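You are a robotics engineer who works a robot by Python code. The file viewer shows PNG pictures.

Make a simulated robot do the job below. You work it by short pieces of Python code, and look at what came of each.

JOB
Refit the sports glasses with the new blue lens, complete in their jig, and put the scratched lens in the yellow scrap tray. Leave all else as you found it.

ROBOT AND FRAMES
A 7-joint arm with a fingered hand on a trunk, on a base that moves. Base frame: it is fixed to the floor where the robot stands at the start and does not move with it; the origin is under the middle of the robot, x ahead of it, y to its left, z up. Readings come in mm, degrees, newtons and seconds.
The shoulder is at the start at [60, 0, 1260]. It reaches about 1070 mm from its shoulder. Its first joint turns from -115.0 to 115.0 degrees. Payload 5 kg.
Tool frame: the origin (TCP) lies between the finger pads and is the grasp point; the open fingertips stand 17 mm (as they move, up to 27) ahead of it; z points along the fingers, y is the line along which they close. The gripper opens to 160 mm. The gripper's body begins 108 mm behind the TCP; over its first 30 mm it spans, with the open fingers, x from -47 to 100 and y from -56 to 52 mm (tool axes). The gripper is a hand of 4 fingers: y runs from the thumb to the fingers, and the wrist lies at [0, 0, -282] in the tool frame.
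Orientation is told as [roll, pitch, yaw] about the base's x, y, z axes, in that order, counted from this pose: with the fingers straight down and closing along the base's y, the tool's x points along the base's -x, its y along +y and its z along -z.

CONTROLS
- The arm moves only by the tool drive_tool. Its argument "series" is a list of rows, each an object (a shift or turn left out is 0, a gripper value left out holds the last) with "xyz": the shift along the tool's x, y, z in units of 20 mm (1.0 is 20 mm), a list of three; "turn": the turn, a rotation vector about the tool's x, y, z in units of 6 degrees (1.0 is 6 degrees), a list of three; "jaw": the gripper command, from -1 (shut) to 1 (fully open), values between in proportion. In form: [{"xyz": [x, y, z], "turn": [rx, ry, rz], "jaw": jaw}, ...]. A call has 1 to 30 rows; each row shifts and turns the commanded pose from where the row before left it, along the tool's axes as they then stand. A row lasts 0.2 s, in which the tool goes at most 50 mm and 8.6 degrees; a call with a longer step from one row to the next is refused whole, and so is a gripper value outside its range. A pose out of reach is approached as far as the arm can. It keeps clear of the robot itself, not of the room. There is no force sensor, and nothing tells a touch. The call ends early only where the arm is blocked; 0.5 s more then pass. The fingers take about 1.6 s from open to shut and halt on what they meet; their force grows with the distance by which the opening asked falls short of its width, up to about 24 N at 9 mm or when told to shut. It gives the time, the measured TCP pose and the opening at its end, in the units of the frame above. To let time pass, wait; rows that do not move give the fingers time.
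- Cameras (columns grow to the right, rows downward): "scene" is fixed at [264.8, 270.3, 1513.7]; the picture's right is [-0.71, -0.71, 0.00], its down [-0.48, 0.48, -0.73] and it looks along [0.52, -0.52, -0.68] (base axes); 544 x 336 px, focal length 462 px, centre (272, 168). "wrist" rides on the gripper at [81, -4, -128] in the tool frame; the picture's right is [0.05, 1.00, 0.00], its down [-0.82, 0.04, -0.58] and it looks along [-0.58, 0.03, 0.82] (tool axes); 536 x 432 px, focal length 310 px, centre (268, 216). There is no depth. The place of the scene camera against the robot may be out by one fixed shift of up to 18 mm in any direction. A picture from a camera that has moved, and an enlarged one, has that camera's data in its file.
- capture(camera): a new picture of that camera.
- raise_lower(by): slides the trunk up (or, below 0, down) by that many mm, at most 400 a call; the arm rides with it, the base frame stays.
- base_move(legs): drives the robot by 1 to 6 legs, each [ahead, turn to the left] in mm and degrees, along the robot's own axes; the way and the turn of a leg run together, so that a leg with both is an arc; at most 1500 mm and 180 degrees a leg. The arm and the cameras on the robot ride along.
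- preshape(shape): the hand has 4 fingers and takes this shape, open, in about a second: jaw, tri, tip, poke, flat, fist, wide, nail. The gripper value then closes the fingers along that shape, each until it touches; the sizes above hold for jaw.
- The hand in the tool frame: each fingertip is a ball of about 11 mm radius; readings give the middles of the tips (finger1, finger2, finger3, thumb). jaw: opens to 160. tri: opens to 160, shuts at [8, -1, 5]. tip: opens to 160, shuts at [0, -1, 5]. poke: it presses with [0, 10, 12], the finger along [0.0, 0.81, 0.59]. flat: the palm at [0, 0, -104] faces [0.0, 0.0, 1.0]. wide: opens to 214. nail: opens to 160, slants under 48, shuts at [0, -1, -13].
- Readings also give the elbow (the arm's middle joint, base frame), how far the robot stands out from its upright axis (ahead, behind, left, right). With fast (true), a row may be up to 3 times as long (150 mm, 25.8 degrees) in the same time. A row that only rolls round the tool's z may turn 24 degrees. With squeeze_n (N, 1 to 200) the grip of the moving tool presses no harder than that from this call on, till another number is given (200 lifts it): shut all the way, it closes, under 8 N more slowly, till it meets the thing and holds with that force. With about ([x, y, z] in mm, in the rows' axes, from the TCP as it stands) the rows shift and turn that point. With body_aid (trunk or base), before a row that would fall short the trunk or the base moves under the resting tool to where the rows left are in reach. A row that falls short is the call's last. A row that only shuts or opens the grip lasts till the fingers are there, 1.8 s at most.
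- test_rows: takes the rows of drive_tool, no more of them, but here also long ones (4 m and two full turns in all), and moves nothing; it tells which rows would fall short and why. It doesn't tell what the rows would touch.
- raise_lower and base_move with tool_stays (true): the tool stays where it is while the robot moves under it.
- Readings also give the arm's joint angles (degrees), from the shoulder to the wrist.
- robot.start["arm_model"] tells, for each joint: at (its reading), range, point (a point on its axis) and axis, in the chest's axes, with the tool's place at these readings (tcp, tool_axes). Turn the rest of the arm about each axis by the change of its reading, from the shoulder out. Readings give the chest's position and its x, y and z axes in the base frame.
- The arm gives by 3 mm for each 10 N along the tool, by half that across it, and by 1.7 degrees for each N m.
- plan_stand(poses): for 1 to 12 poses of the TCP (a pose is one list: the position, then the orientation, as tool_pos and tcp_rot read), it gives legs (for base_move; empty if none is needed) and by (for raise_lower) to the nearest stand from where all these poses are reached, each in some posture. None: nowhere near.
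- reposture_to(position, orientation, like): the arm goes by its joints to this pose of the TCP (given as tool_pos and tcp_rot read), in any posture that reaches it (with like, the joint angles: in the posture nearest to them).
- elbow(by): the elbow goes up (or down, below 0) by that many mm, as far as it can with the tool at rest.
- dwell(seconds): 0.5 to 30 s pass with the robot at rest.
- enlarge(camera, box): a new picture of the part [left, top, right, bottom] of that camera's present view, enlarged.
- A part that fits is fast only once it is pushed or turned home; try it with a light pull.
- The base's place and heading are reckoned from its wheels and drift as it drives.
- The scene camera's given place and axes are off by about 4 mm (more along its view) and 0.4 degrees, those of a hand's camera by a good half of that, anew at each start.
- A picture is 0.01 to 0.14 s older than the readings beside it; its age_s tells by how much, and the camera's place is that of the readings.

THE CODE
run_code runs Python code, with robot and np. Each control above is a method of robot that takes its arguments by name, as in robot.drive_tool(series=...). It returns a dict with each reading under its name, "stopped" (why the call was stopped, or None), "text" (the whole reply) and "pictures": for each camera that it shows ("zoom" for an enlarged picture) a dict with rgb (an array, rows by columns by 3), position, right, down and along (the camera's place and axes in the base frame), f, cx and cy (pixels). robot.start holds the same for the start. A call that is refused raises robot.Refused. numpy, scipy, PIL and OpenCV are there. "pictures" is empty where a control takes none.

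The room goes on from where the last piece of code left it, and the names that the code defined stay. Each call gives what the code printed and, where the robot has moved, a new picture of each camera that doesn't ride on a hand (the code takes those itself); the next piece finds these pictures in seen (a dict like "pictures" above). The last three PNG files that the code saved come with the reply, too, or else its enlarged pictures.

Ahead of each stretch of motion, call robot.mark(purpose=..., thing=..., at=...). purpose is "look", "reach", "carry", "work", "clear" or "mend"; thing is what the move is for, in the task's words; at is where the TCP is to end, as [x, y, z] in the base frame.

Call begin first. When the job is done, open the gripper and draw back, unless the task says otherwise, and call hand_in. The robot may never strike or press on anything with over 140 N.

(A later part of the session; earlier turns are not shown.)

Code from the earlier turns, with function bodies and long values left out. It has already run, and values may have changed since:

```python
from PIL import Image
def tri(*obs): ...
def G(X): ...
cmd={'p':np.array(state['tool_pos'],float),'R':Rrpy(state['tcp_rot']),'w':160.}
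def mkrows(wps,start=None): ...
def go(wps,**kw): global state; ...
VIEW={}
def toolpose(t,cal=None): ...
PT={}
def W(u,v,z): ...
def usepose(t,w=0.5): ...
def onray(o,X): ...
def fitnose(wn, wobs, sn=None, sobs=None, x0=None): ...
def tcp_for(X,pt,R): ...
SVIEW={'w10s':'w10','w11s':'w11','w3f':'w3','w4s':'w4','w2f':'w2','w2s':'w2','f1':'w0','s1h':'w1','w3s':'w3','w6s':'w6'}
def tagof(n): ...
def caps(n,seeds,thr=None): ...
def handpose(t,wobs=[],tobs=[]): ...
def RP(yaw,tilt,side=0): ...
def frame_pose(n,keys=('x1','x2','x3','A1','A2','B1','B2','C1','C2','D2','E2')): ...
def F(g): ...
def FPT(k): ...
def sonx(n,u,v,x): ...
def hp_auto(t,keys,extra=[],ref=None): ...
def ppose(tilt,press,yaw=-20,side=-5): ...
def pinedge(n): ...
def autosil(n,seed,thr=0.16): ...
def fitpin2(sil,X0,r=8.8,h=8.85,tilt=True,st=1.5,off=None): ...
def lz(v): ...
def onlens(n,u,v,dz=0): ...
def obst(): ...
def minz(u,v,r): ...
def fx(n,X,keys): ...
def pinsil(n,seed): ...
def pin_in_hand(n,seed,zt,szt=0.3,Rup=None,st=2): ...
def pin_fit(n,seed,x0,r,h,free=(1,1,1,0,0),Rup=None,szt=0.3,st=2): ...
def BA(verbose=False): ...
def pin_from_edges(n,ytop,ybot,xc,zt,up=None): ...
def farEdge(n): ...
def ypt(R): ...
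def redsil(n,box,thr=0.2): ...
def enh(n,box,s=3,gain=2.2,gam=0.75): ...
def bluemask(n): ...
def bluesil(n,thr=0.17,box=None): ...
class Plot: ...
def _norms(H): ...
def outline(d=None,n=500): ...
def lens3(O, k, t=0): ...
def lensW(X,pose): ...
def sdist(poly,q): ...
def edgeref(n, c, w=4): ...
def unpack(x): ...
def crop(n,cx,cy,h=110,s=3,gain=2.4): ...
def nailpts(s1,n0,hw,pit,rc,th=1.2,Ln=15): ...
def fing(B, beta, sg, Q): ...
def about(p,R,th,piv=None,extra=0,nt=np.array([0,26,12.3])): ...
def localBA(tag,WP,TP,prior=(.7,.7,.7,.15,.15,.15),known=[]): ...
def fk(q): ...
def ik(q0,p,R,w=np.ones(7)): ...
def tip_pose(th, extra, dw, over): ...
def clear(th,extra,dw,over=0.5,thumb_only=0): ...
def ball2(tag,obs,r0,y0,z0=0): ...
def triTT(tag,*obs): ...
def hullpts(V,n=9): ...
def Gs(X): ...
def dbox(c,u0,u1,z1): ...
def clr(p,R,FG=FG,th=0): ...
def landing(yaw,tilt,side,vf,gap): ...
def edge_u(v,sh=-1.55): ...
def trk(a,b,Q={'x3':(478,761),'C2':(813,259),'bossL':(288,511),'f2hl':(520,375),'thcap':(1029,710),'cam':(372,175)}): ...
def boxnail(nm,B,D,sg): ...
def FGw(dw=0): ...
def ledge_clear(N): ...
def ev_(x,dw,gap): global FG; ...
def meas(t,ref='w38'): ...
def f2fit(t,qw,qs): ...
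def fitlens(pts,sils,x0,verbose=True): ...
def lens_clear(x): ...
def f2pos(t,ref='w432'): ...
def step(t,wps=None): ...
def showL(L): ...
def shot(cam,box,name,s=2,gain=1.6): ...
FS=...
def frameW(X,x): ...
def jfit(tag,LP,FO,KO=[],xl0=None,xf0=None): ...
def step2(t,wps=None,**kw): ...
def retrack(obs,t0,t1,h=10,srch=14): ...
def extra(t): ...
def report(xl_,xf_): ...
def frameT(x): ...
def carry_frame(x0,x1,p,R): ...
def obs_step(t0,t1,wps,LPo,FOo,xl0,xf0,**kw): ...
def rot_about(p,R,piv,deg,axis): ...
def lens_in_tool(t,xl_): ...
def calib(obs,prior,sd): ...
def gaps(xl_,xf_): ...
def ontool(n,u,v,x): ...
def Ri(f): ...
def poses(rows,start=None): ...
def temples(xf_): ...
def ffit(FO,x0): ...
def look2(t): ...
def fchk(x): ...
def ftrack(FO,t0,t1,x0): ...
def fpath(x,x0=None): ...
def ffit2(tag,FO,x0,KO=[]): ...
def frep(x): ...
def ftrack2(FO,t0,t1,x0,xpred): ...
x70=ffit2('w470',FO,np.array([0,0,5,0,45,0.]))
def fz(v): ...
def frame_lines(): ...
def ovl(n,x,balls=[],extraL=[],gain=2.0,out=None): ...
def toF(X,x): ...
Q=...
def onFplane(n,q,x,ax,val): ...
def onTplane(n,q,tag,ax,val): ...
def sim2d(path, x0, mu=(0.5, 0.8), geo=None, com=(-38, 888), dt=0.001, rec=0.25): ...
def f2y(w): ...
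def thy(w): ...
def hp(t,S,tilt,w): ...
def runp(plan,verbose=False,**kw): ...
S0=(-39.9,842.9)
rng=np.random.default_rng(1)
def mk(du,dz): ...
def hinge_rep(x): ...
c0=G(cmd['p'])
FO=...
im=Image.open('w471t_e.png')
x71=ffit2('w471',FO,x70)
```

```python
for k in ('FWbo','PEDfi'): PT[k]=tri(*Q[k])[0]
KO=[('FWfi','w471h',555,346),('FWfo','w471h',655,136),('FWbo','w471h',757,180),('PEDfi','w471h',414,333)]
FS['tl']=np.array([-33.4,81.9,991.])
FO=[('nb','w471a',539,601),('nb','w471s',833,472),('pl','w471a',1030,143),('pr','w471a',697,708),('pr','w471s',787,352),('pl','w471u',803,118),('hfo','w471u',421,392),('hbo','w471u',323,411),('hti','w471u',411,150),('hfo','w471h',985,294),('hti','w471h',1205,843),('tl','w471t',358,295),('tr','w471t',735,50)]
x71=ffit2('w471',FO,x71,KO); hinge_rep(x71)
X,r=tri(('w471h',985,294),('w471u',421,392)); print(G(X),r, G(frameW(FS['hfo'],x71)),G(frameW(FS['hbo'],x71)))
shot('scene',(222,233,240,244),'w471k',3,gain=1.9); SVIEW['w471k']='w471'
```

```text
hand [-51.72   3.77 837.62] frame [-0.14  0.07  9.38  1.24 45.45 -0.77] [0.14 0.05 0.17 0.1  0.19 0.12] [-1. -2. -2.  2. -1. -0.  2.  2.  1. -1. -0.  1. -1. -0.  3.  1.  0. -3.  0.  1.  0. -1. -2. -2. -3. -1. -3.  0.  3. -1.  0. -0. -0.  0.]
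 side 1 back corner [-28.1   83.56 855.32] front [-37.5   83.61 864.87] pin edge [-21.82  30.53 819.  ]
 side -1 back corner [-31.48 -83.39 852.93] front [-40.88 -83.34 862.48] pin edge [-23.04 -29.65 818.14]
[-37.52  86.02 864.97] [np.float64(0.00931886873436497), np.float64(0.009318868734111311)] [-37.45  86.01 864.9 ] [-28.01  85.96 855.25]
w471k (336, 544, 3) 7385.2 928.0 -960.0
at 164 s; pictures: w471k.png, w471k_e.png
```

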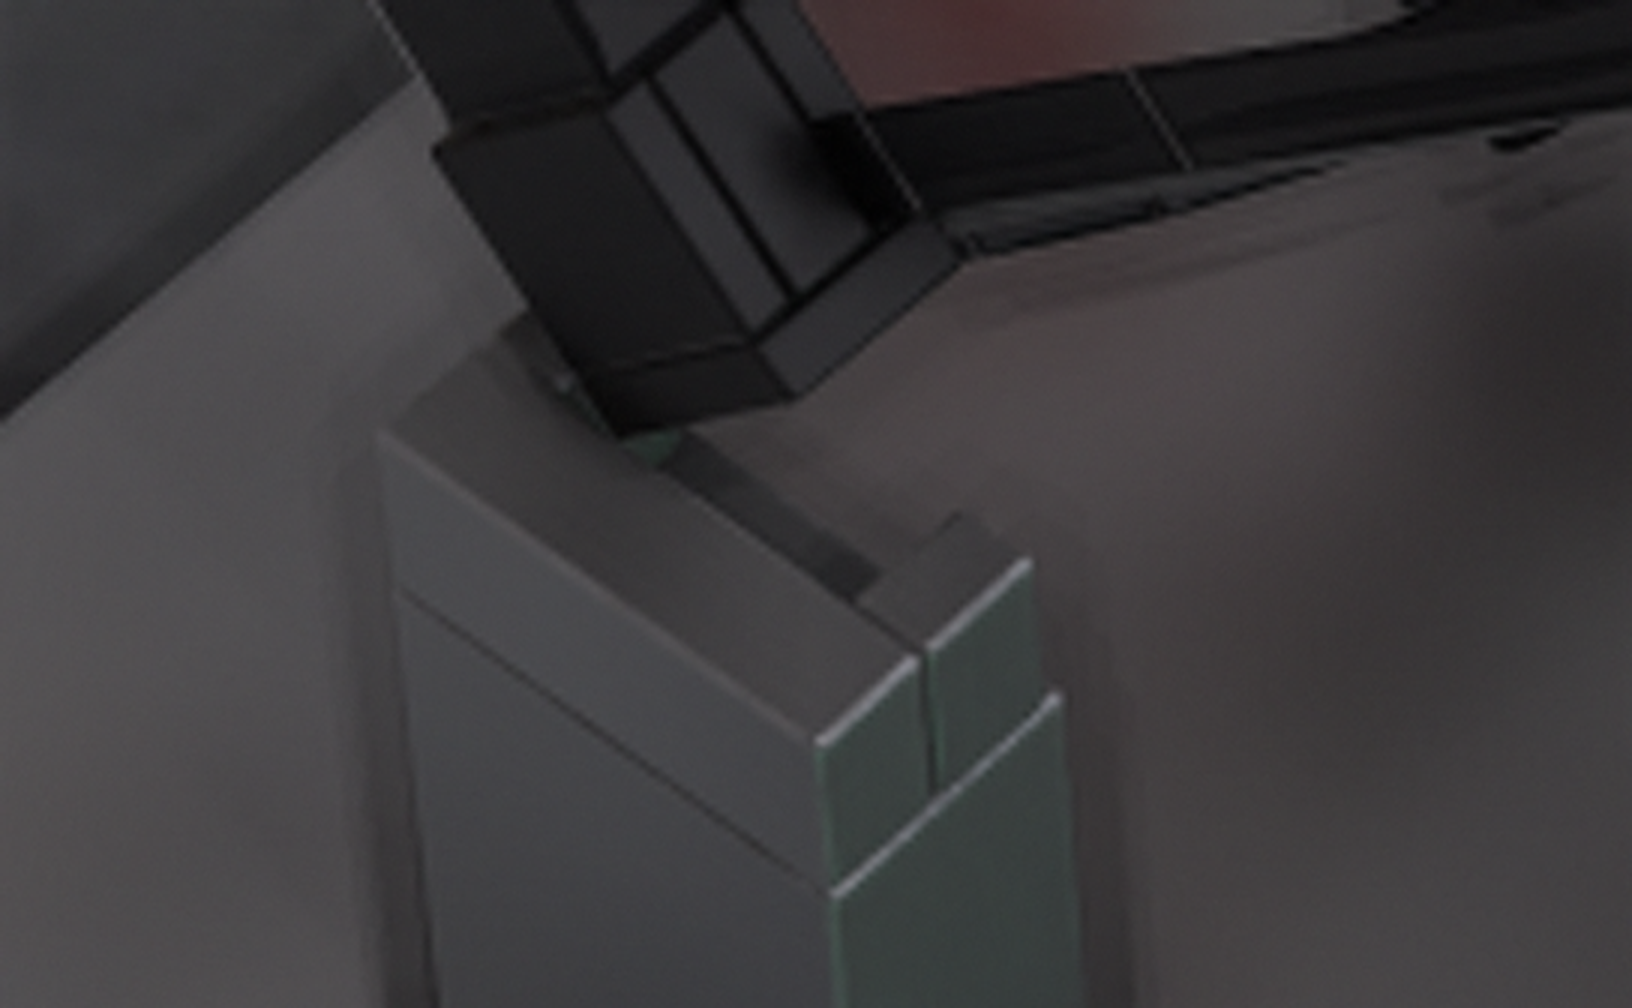

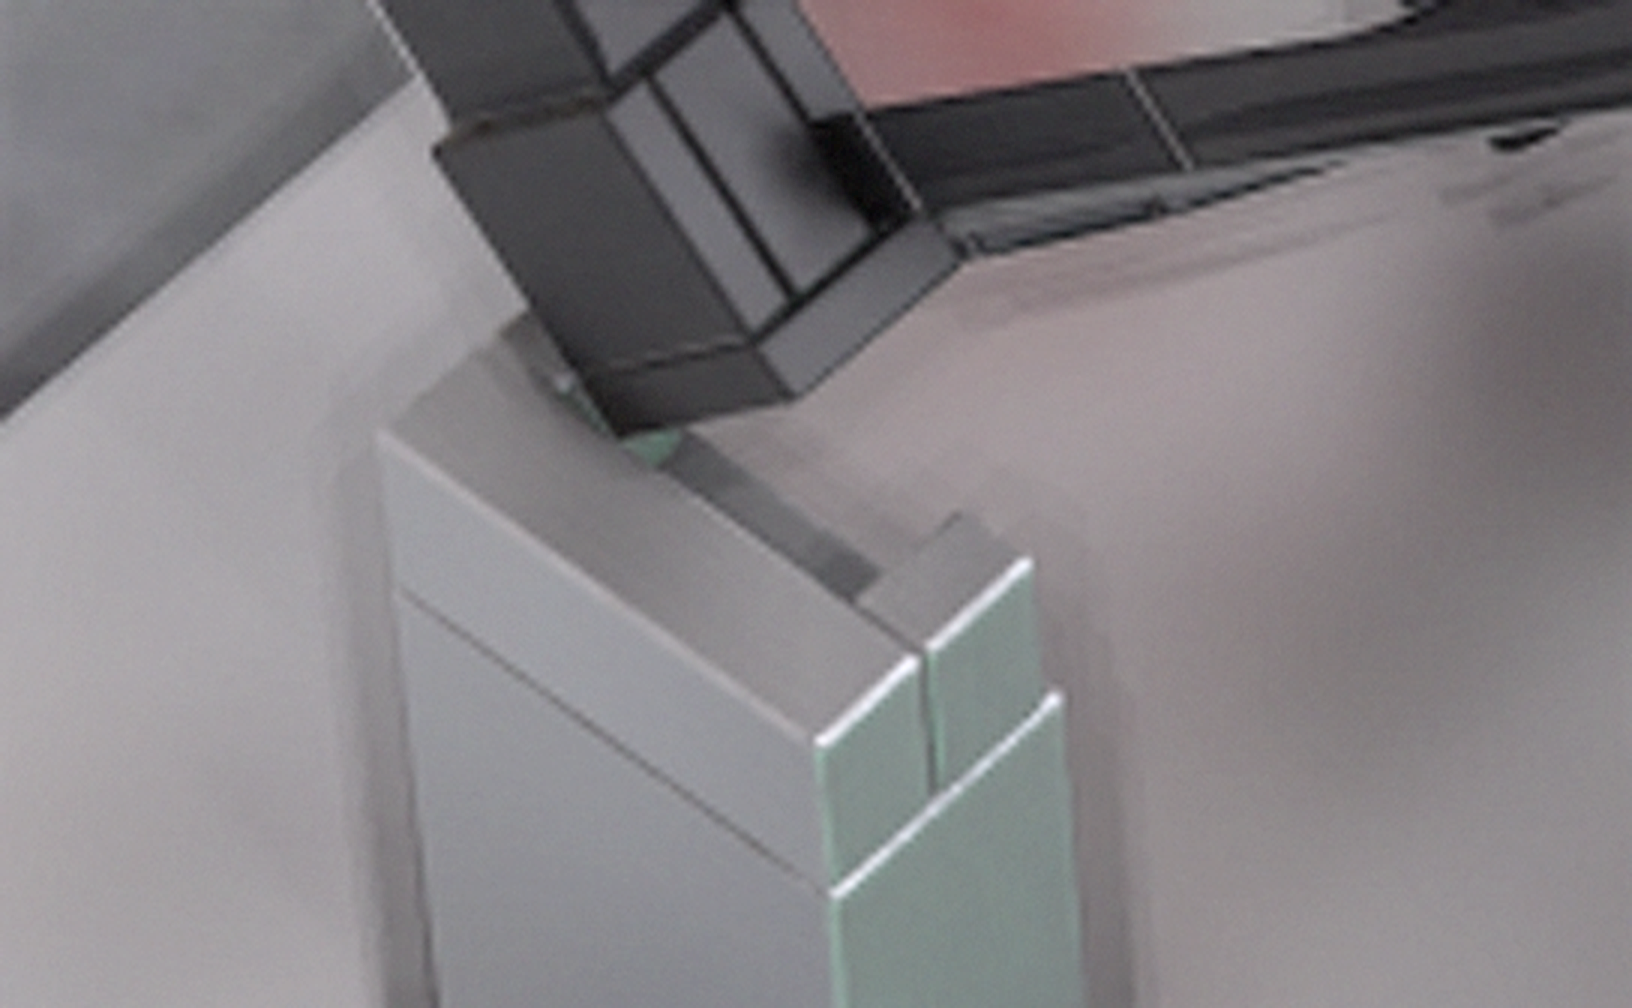

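```python
OFF=np.array([-1.1,-0.65,-0.4])
def handS(S,tilt,w,yaw=16.9,side=-3.):
    R=RP(yaw,tilt,side); z2=-1+min(2,w/8)
    return W(*(np.array(S)-OFF))-R@np.array([0,f2y(w) if w>0 else 9.2,z2]),R
p,R=toolpose('w471'); S1=G(p+R@np.array([0,9.2,-1])); print(S1, G(handS(S1,9.1,0)[0]),G(cmd['p']))
seq=[((-41.2,7.4,839),9,3.3),((-39.6,8.0,837.7),9,6.6),((-38,8.5,836.5),8.5,9.9),((-36.4,9,835.5),8,13.2)]
for i in range(3):
    o=sim2d([hp(0,S1[[0,2]],9,0),hp(0.3,S1[[0,2]],9,0)]+[hp(0.3+0.3*(k+1),(s[0],s[2]),t,w) for k,(s,t,w) in enumerate(seq)]+[hp(2.2,(-36.4,835.5),8,13.2)],(-0.14,9.38,45.45),mu=((0.2,0.5,0.9)[i],0.8),rec=0.5)
    print([l[1:4] for l in o])
wps=[]
for s,t,w in seq:
    q,Rq=handS(s,t,w); wps.append((q,Rq,w,5)); print(G(q))
rows,_=mkrows(wps); print(len(rows))
```

```text
[-43.22   6.5  840.05] [-50.62   4.43 838.02] [-50.32   4.37 838.08]
[([-29.9, 854.2], 45.6, np.float64(3.2)), ([-28.9, 853.4], 48.0, np.float64(2.1)), ([-28.9, 852.3], 40.2, np.float64(1.1)), ([-30.2, 849.0], 33.5, np.float64(1.3)), ([-30.2, 849.1], 33.8, np.float64(0.6)), ([-30.2, 849.1], 33.8, np.float64(0.6))]
[([-29.9, 854.2], 45.6, np.float64(3.2)), ([-28.9, 853.4], 48.0, np.float64(2.1)), ([-28.8, 852.4], 40.3, np.float64(1.1)), ([-30.1, 848.9], 32.9, np.float64(0.9)), ([-30.1, 848.9], 32.8, np.float64(0.8)), ([-30.1, 848.9], 32.9, np.float64(0.7))]
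[([-29.9, 854.2], 45.6, np.float64(3.2)), ([-28.9, 853.4], 48.0, np.float64(2.1)), ([-28.7, 852.5], 40.4, np.float64(1.2)), ([-29.2, 850.4], 32.2, np.float64(1.1)), ([-30.1, 849.0], 33.0, np.float64(0.7)), ([-30.1, 849.0], 32.9, np.float64(0.6))]
[-51.46   4.46 836.92]
[-51.48   4.58 835.77]
[-51.52   4.6  834.85]
[-51.56   4.61 834.17]
4
at 164 s; pictures: none, as the robot has not moved
```

```python
robot.mark(purpose='mend',thing='glasses frame',at=[float(a) for a in wps[-1][0]])
r=go(wps+[(wps[-1][0],None,None,5)],squeeze_n=8)
look2('w472')
```

```text
t 165.5 stopped None pos [ 680.5 -142.5  833.9] rot [7.9, -2.8, -67.8] w 15.3 | err [-1.46, 0.32, -0.27] [0.15, 0.17, 0.29]
  tips [[29.9, 123.8, -16.0], [0.0, 19.6, 6.0], [-30.0, 125.2, -15.1], [-0.4, -18.4, 4.8]] 
  q [22.6, 48.2, 3.3, 120.4, 11.2, 4.5, -56.2] chest [173.5, -1.1, 1262.0]
w472a (432, 536, 3) 1039.8 261.3 288.0
w472s (336, 544, 3) 2769.5 302.0 -132.0
w472t (336, 544, 3) 912.3 285.8 94.9
w472u (336, 544, 3) 4185.0 516.8 -489.3
at 166 s; pictures: scene, w472a.png, w472s.png, w472u_e.png
```

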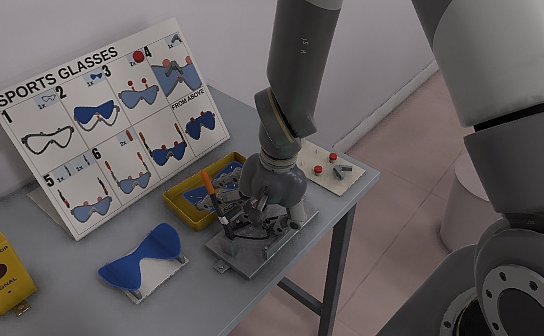

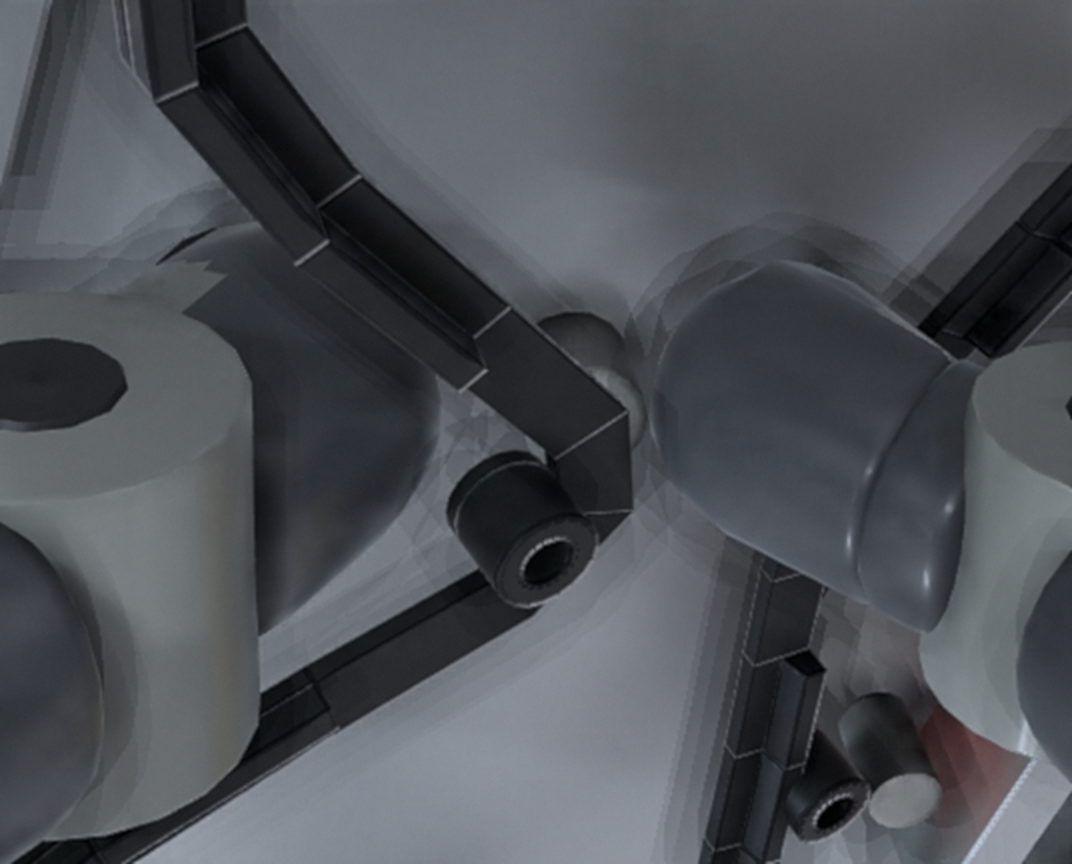

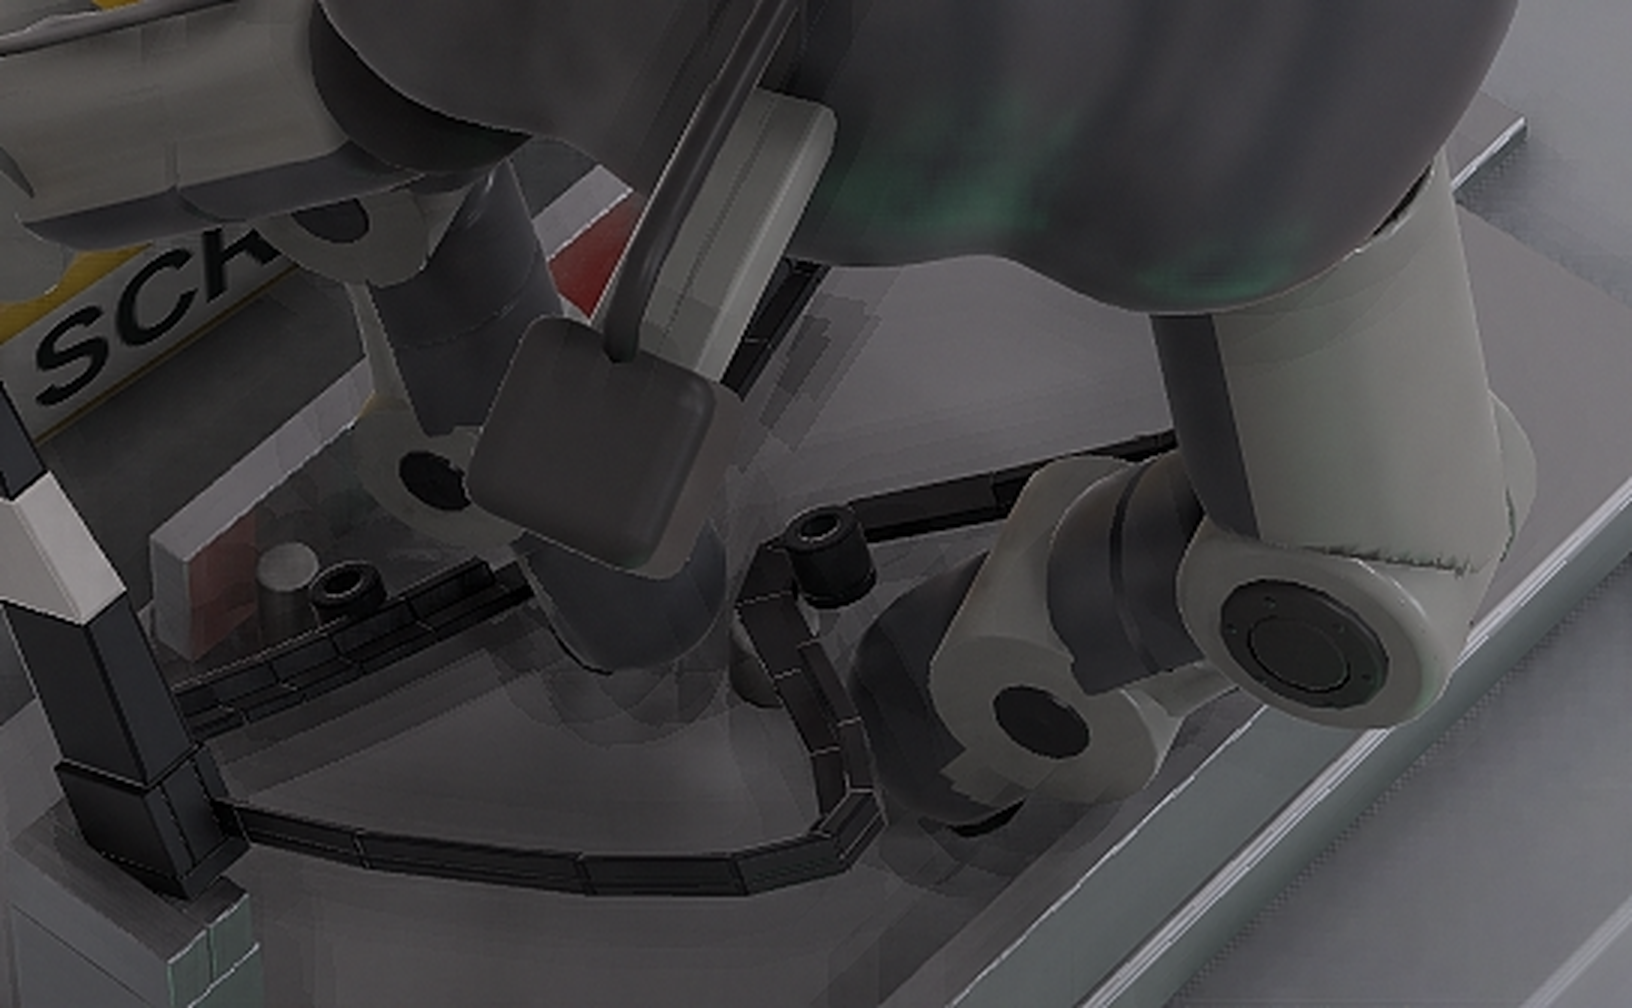

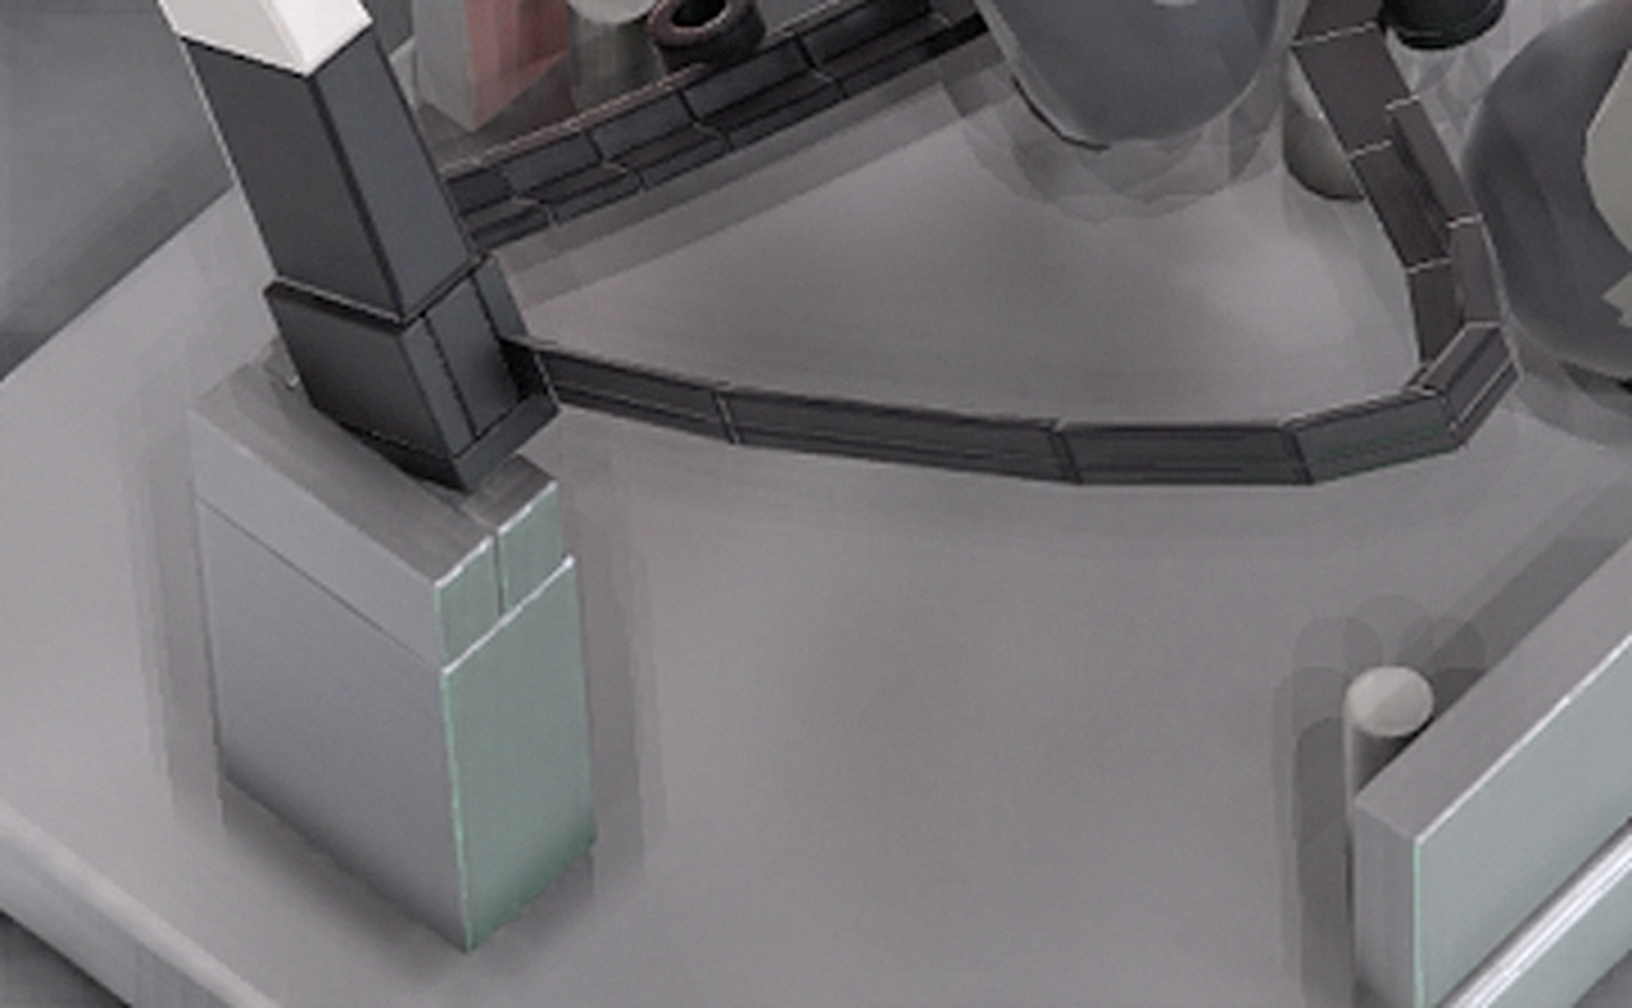

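```python
shot('wrist',(330,0,480,121),'w472h',3,gain=1.8); VIEW['w472h']='w472'
shot('wrist',(200,255,320,352),'w472i',3,gain=2.2); VIEW['w472i']='w472'
FO=[('nb','w472a',547,562),('nb','w472s',819,526),('pr','w472a',833,812),('pl','w472s',342,581),('hfo','w472u',461,490),('hti','w472u',492,256),('hto','w472u',403,322)]
x72=ffit2('w472',FO,np.array([0,0,6,0,23,0.])); hinge_rep(x72)
p,R=toolpose('w472')
bf=ball2('w472',{'w472a':[(653,420),(665,350),(710,290),(770,261)],'w472s':[(530,590),(580,655),(640,670),(700,640),(727,570)]},10.5,18)
print(G(p+R@bf[:3]),toF(p+R@bf[:3],x72))
for n in ('w472t_e.png','w472h_e.png','w472i_e.png'): Image.open(n).copy().save(n)
```

```text
w472h (432, 536, 3) 1108.6 -221.1 771.2
w472i (432, 536, 3) 1382.8 303.6 -173.7
hand [-52.14   5.01 834.22] frame [-0.23 -0.26  5.6  -0.21 22.88 -0.09] [0.82 0.8  1.3  0.21 0.3  0.17] [ 0. -1. -1.  1.  0.  1.  1.  1.  2. -1.  0. -7. -2. 11.]
 side 1 back corner [-28.05  83.22 851.71] front [-40.4   83.25 856.92] pin edge [ -7.66  29.69 821.91]
 side -1 back corner [-28.19 -83.78 852.36] front [-40.53 -83.75 857.57] pin edge [ -7.7  -30.51 822.14]
ball [ 0.37 20.37  1.28 10.54] res [-0.1 -0.2  0.   0.3  0.1 -0.3  0.   0.1  0.1  0.   0.1]
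[-32.81  11.4  835.75] [-24.92  11.74 831.92]
at 166 s; pictures: w472t_e.png, w472h_e.png, w472i_e.png
```

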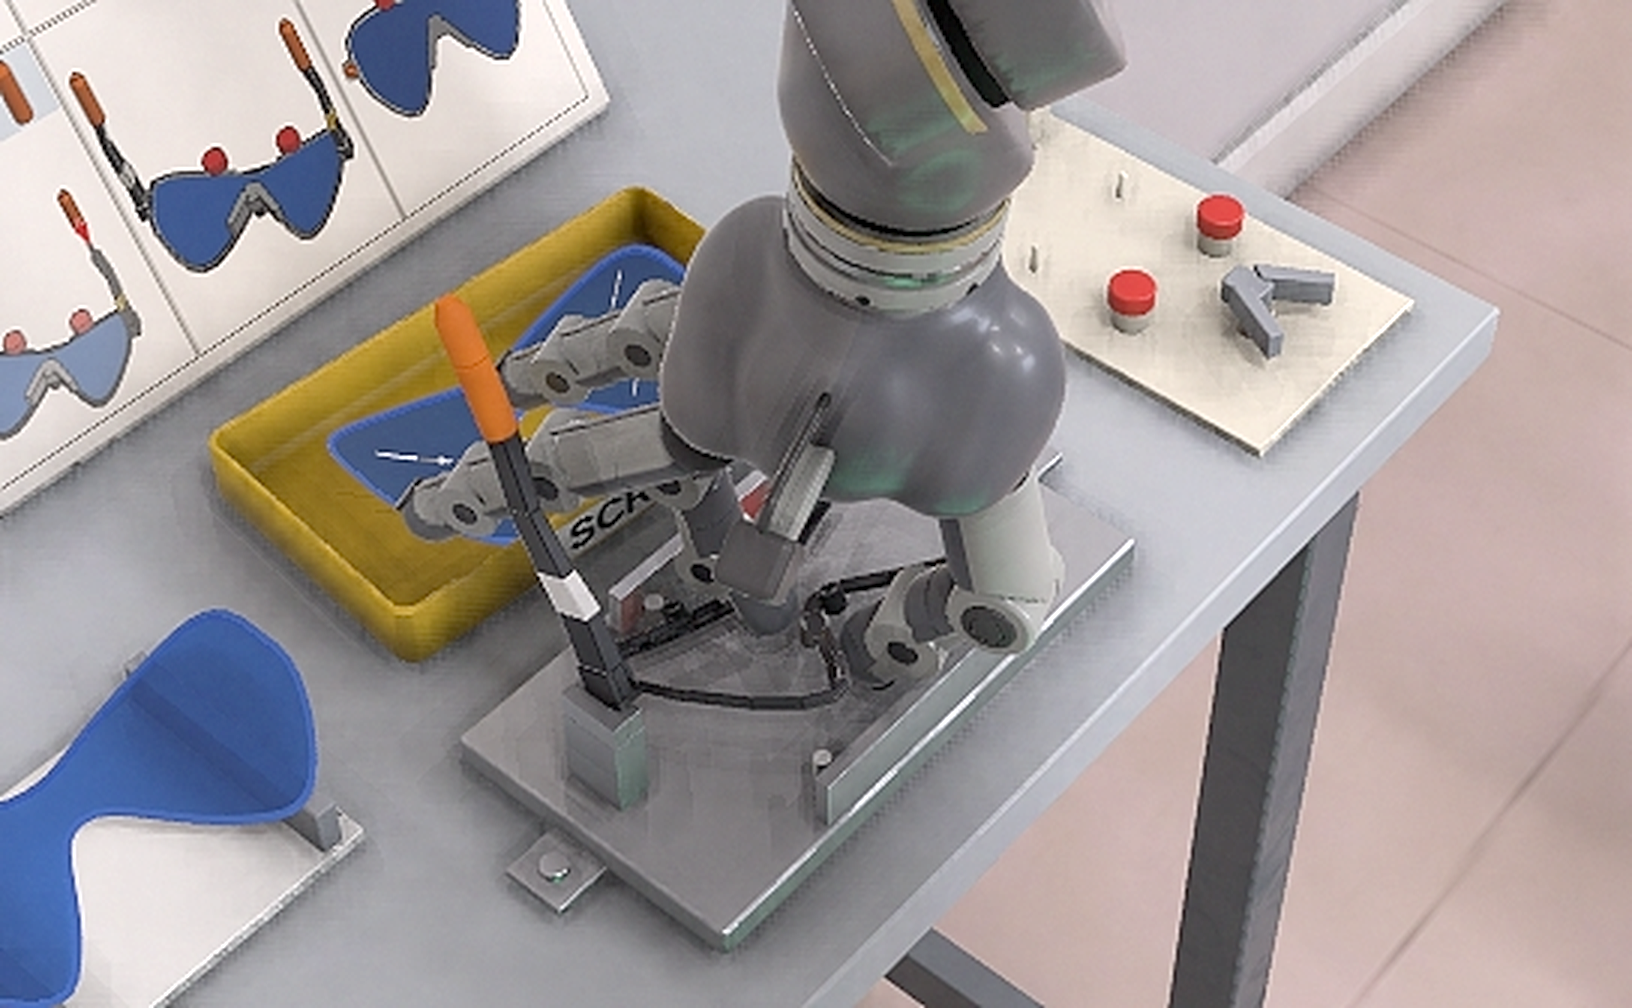

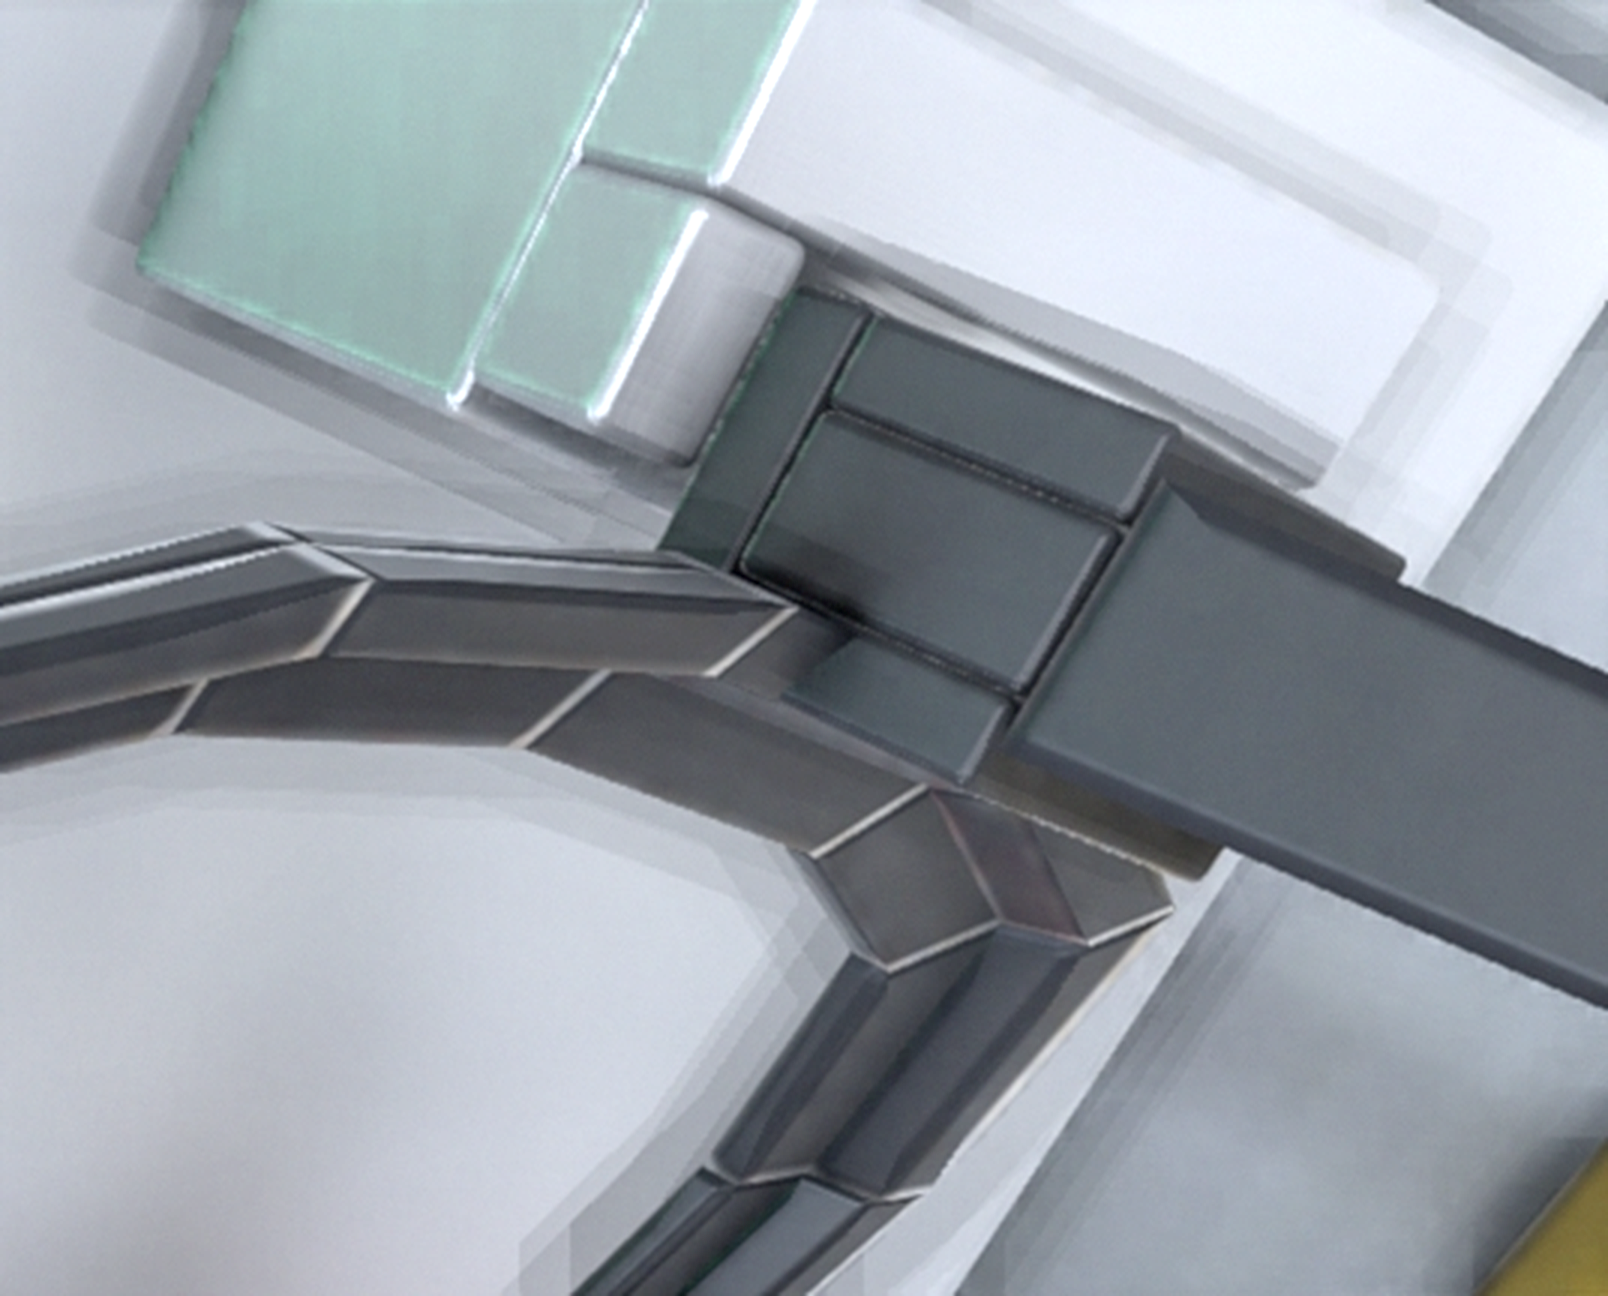

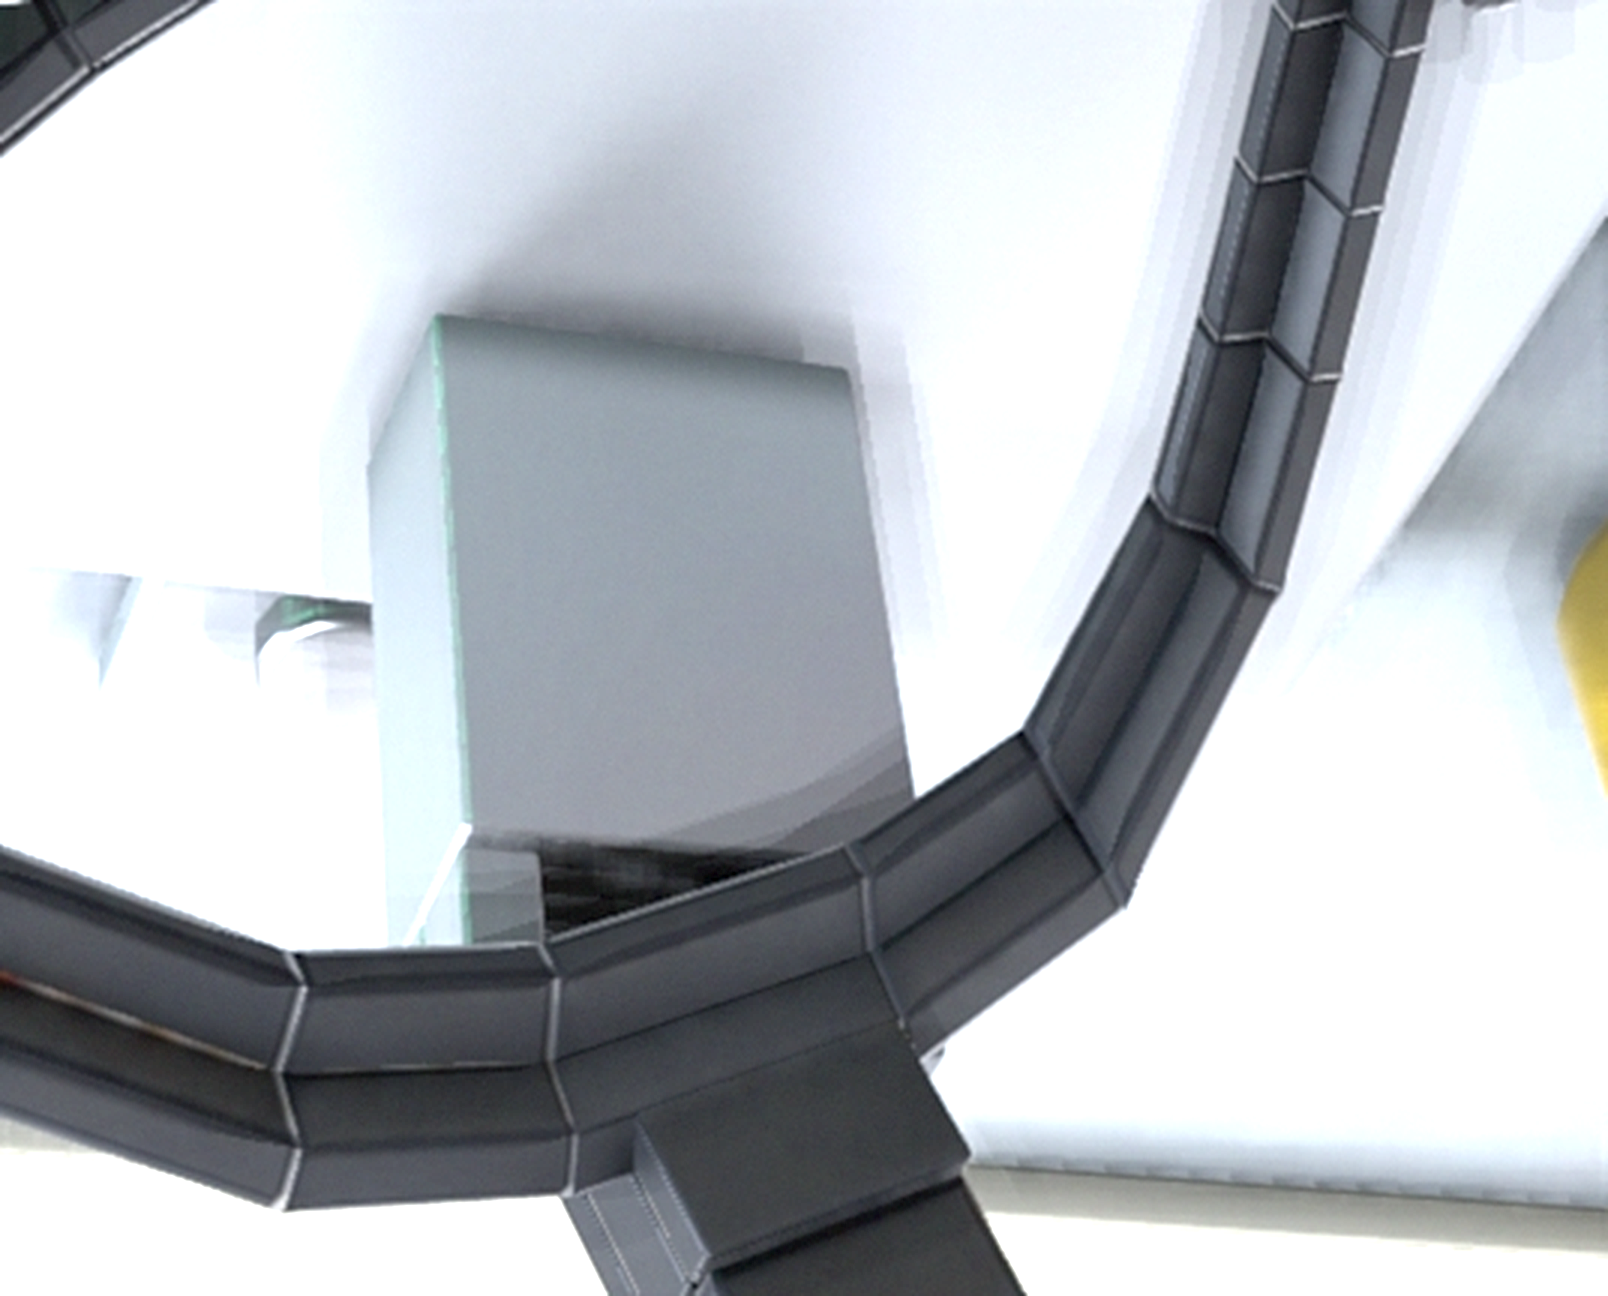

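```python
c0=G(cmd['p'])
robot.mark(purpose='mend',thing='glasses frame',at=[float(a) for a in W(*(c0+[0,0,22]))])
r=go([(W(*(c0+[0.3,0,0])),None,18.5,5),(W(*(c0+[0.3,0,0])),None,None,5),(W(*(c0+[0,0.3,4])),None,None,2),(W(*(c0+[-0.5,0.5,22])),None,None,6)])
look2('w473')
```

```text
t 167.9 stopped None pos [ 678.5 -143.4  857.1] rot [7.8, -2.8, -67.9] w 17.9 | err [-2.92, -1.03, 0.93] [0.11, 0.26, 0.19]
  tips [[29.9, 123.8, -16.0], [0.1, 19.2, 6.5], [-30.0, 125.2, -15.1], [0.1, -22.6, 3.2]] 
  q [22.2, 44.9, 2.7, 121.8, 10.5, 6.8, -56.3] chest [173.7, -1.0, 1262.0]
w473a (432, 536, 3) 1039.8 261.3 288.0
w473s (336, 544, 3) 2769.5 302.0 -132.0
w473t (336, 544, 3) 912.3 285.8 94.9
w473u (336, 544, 3) 4185.0 516.8 -489.3
at 168 s; pictures: scene, w473a.png, w473s.png, w473u_e.png
```

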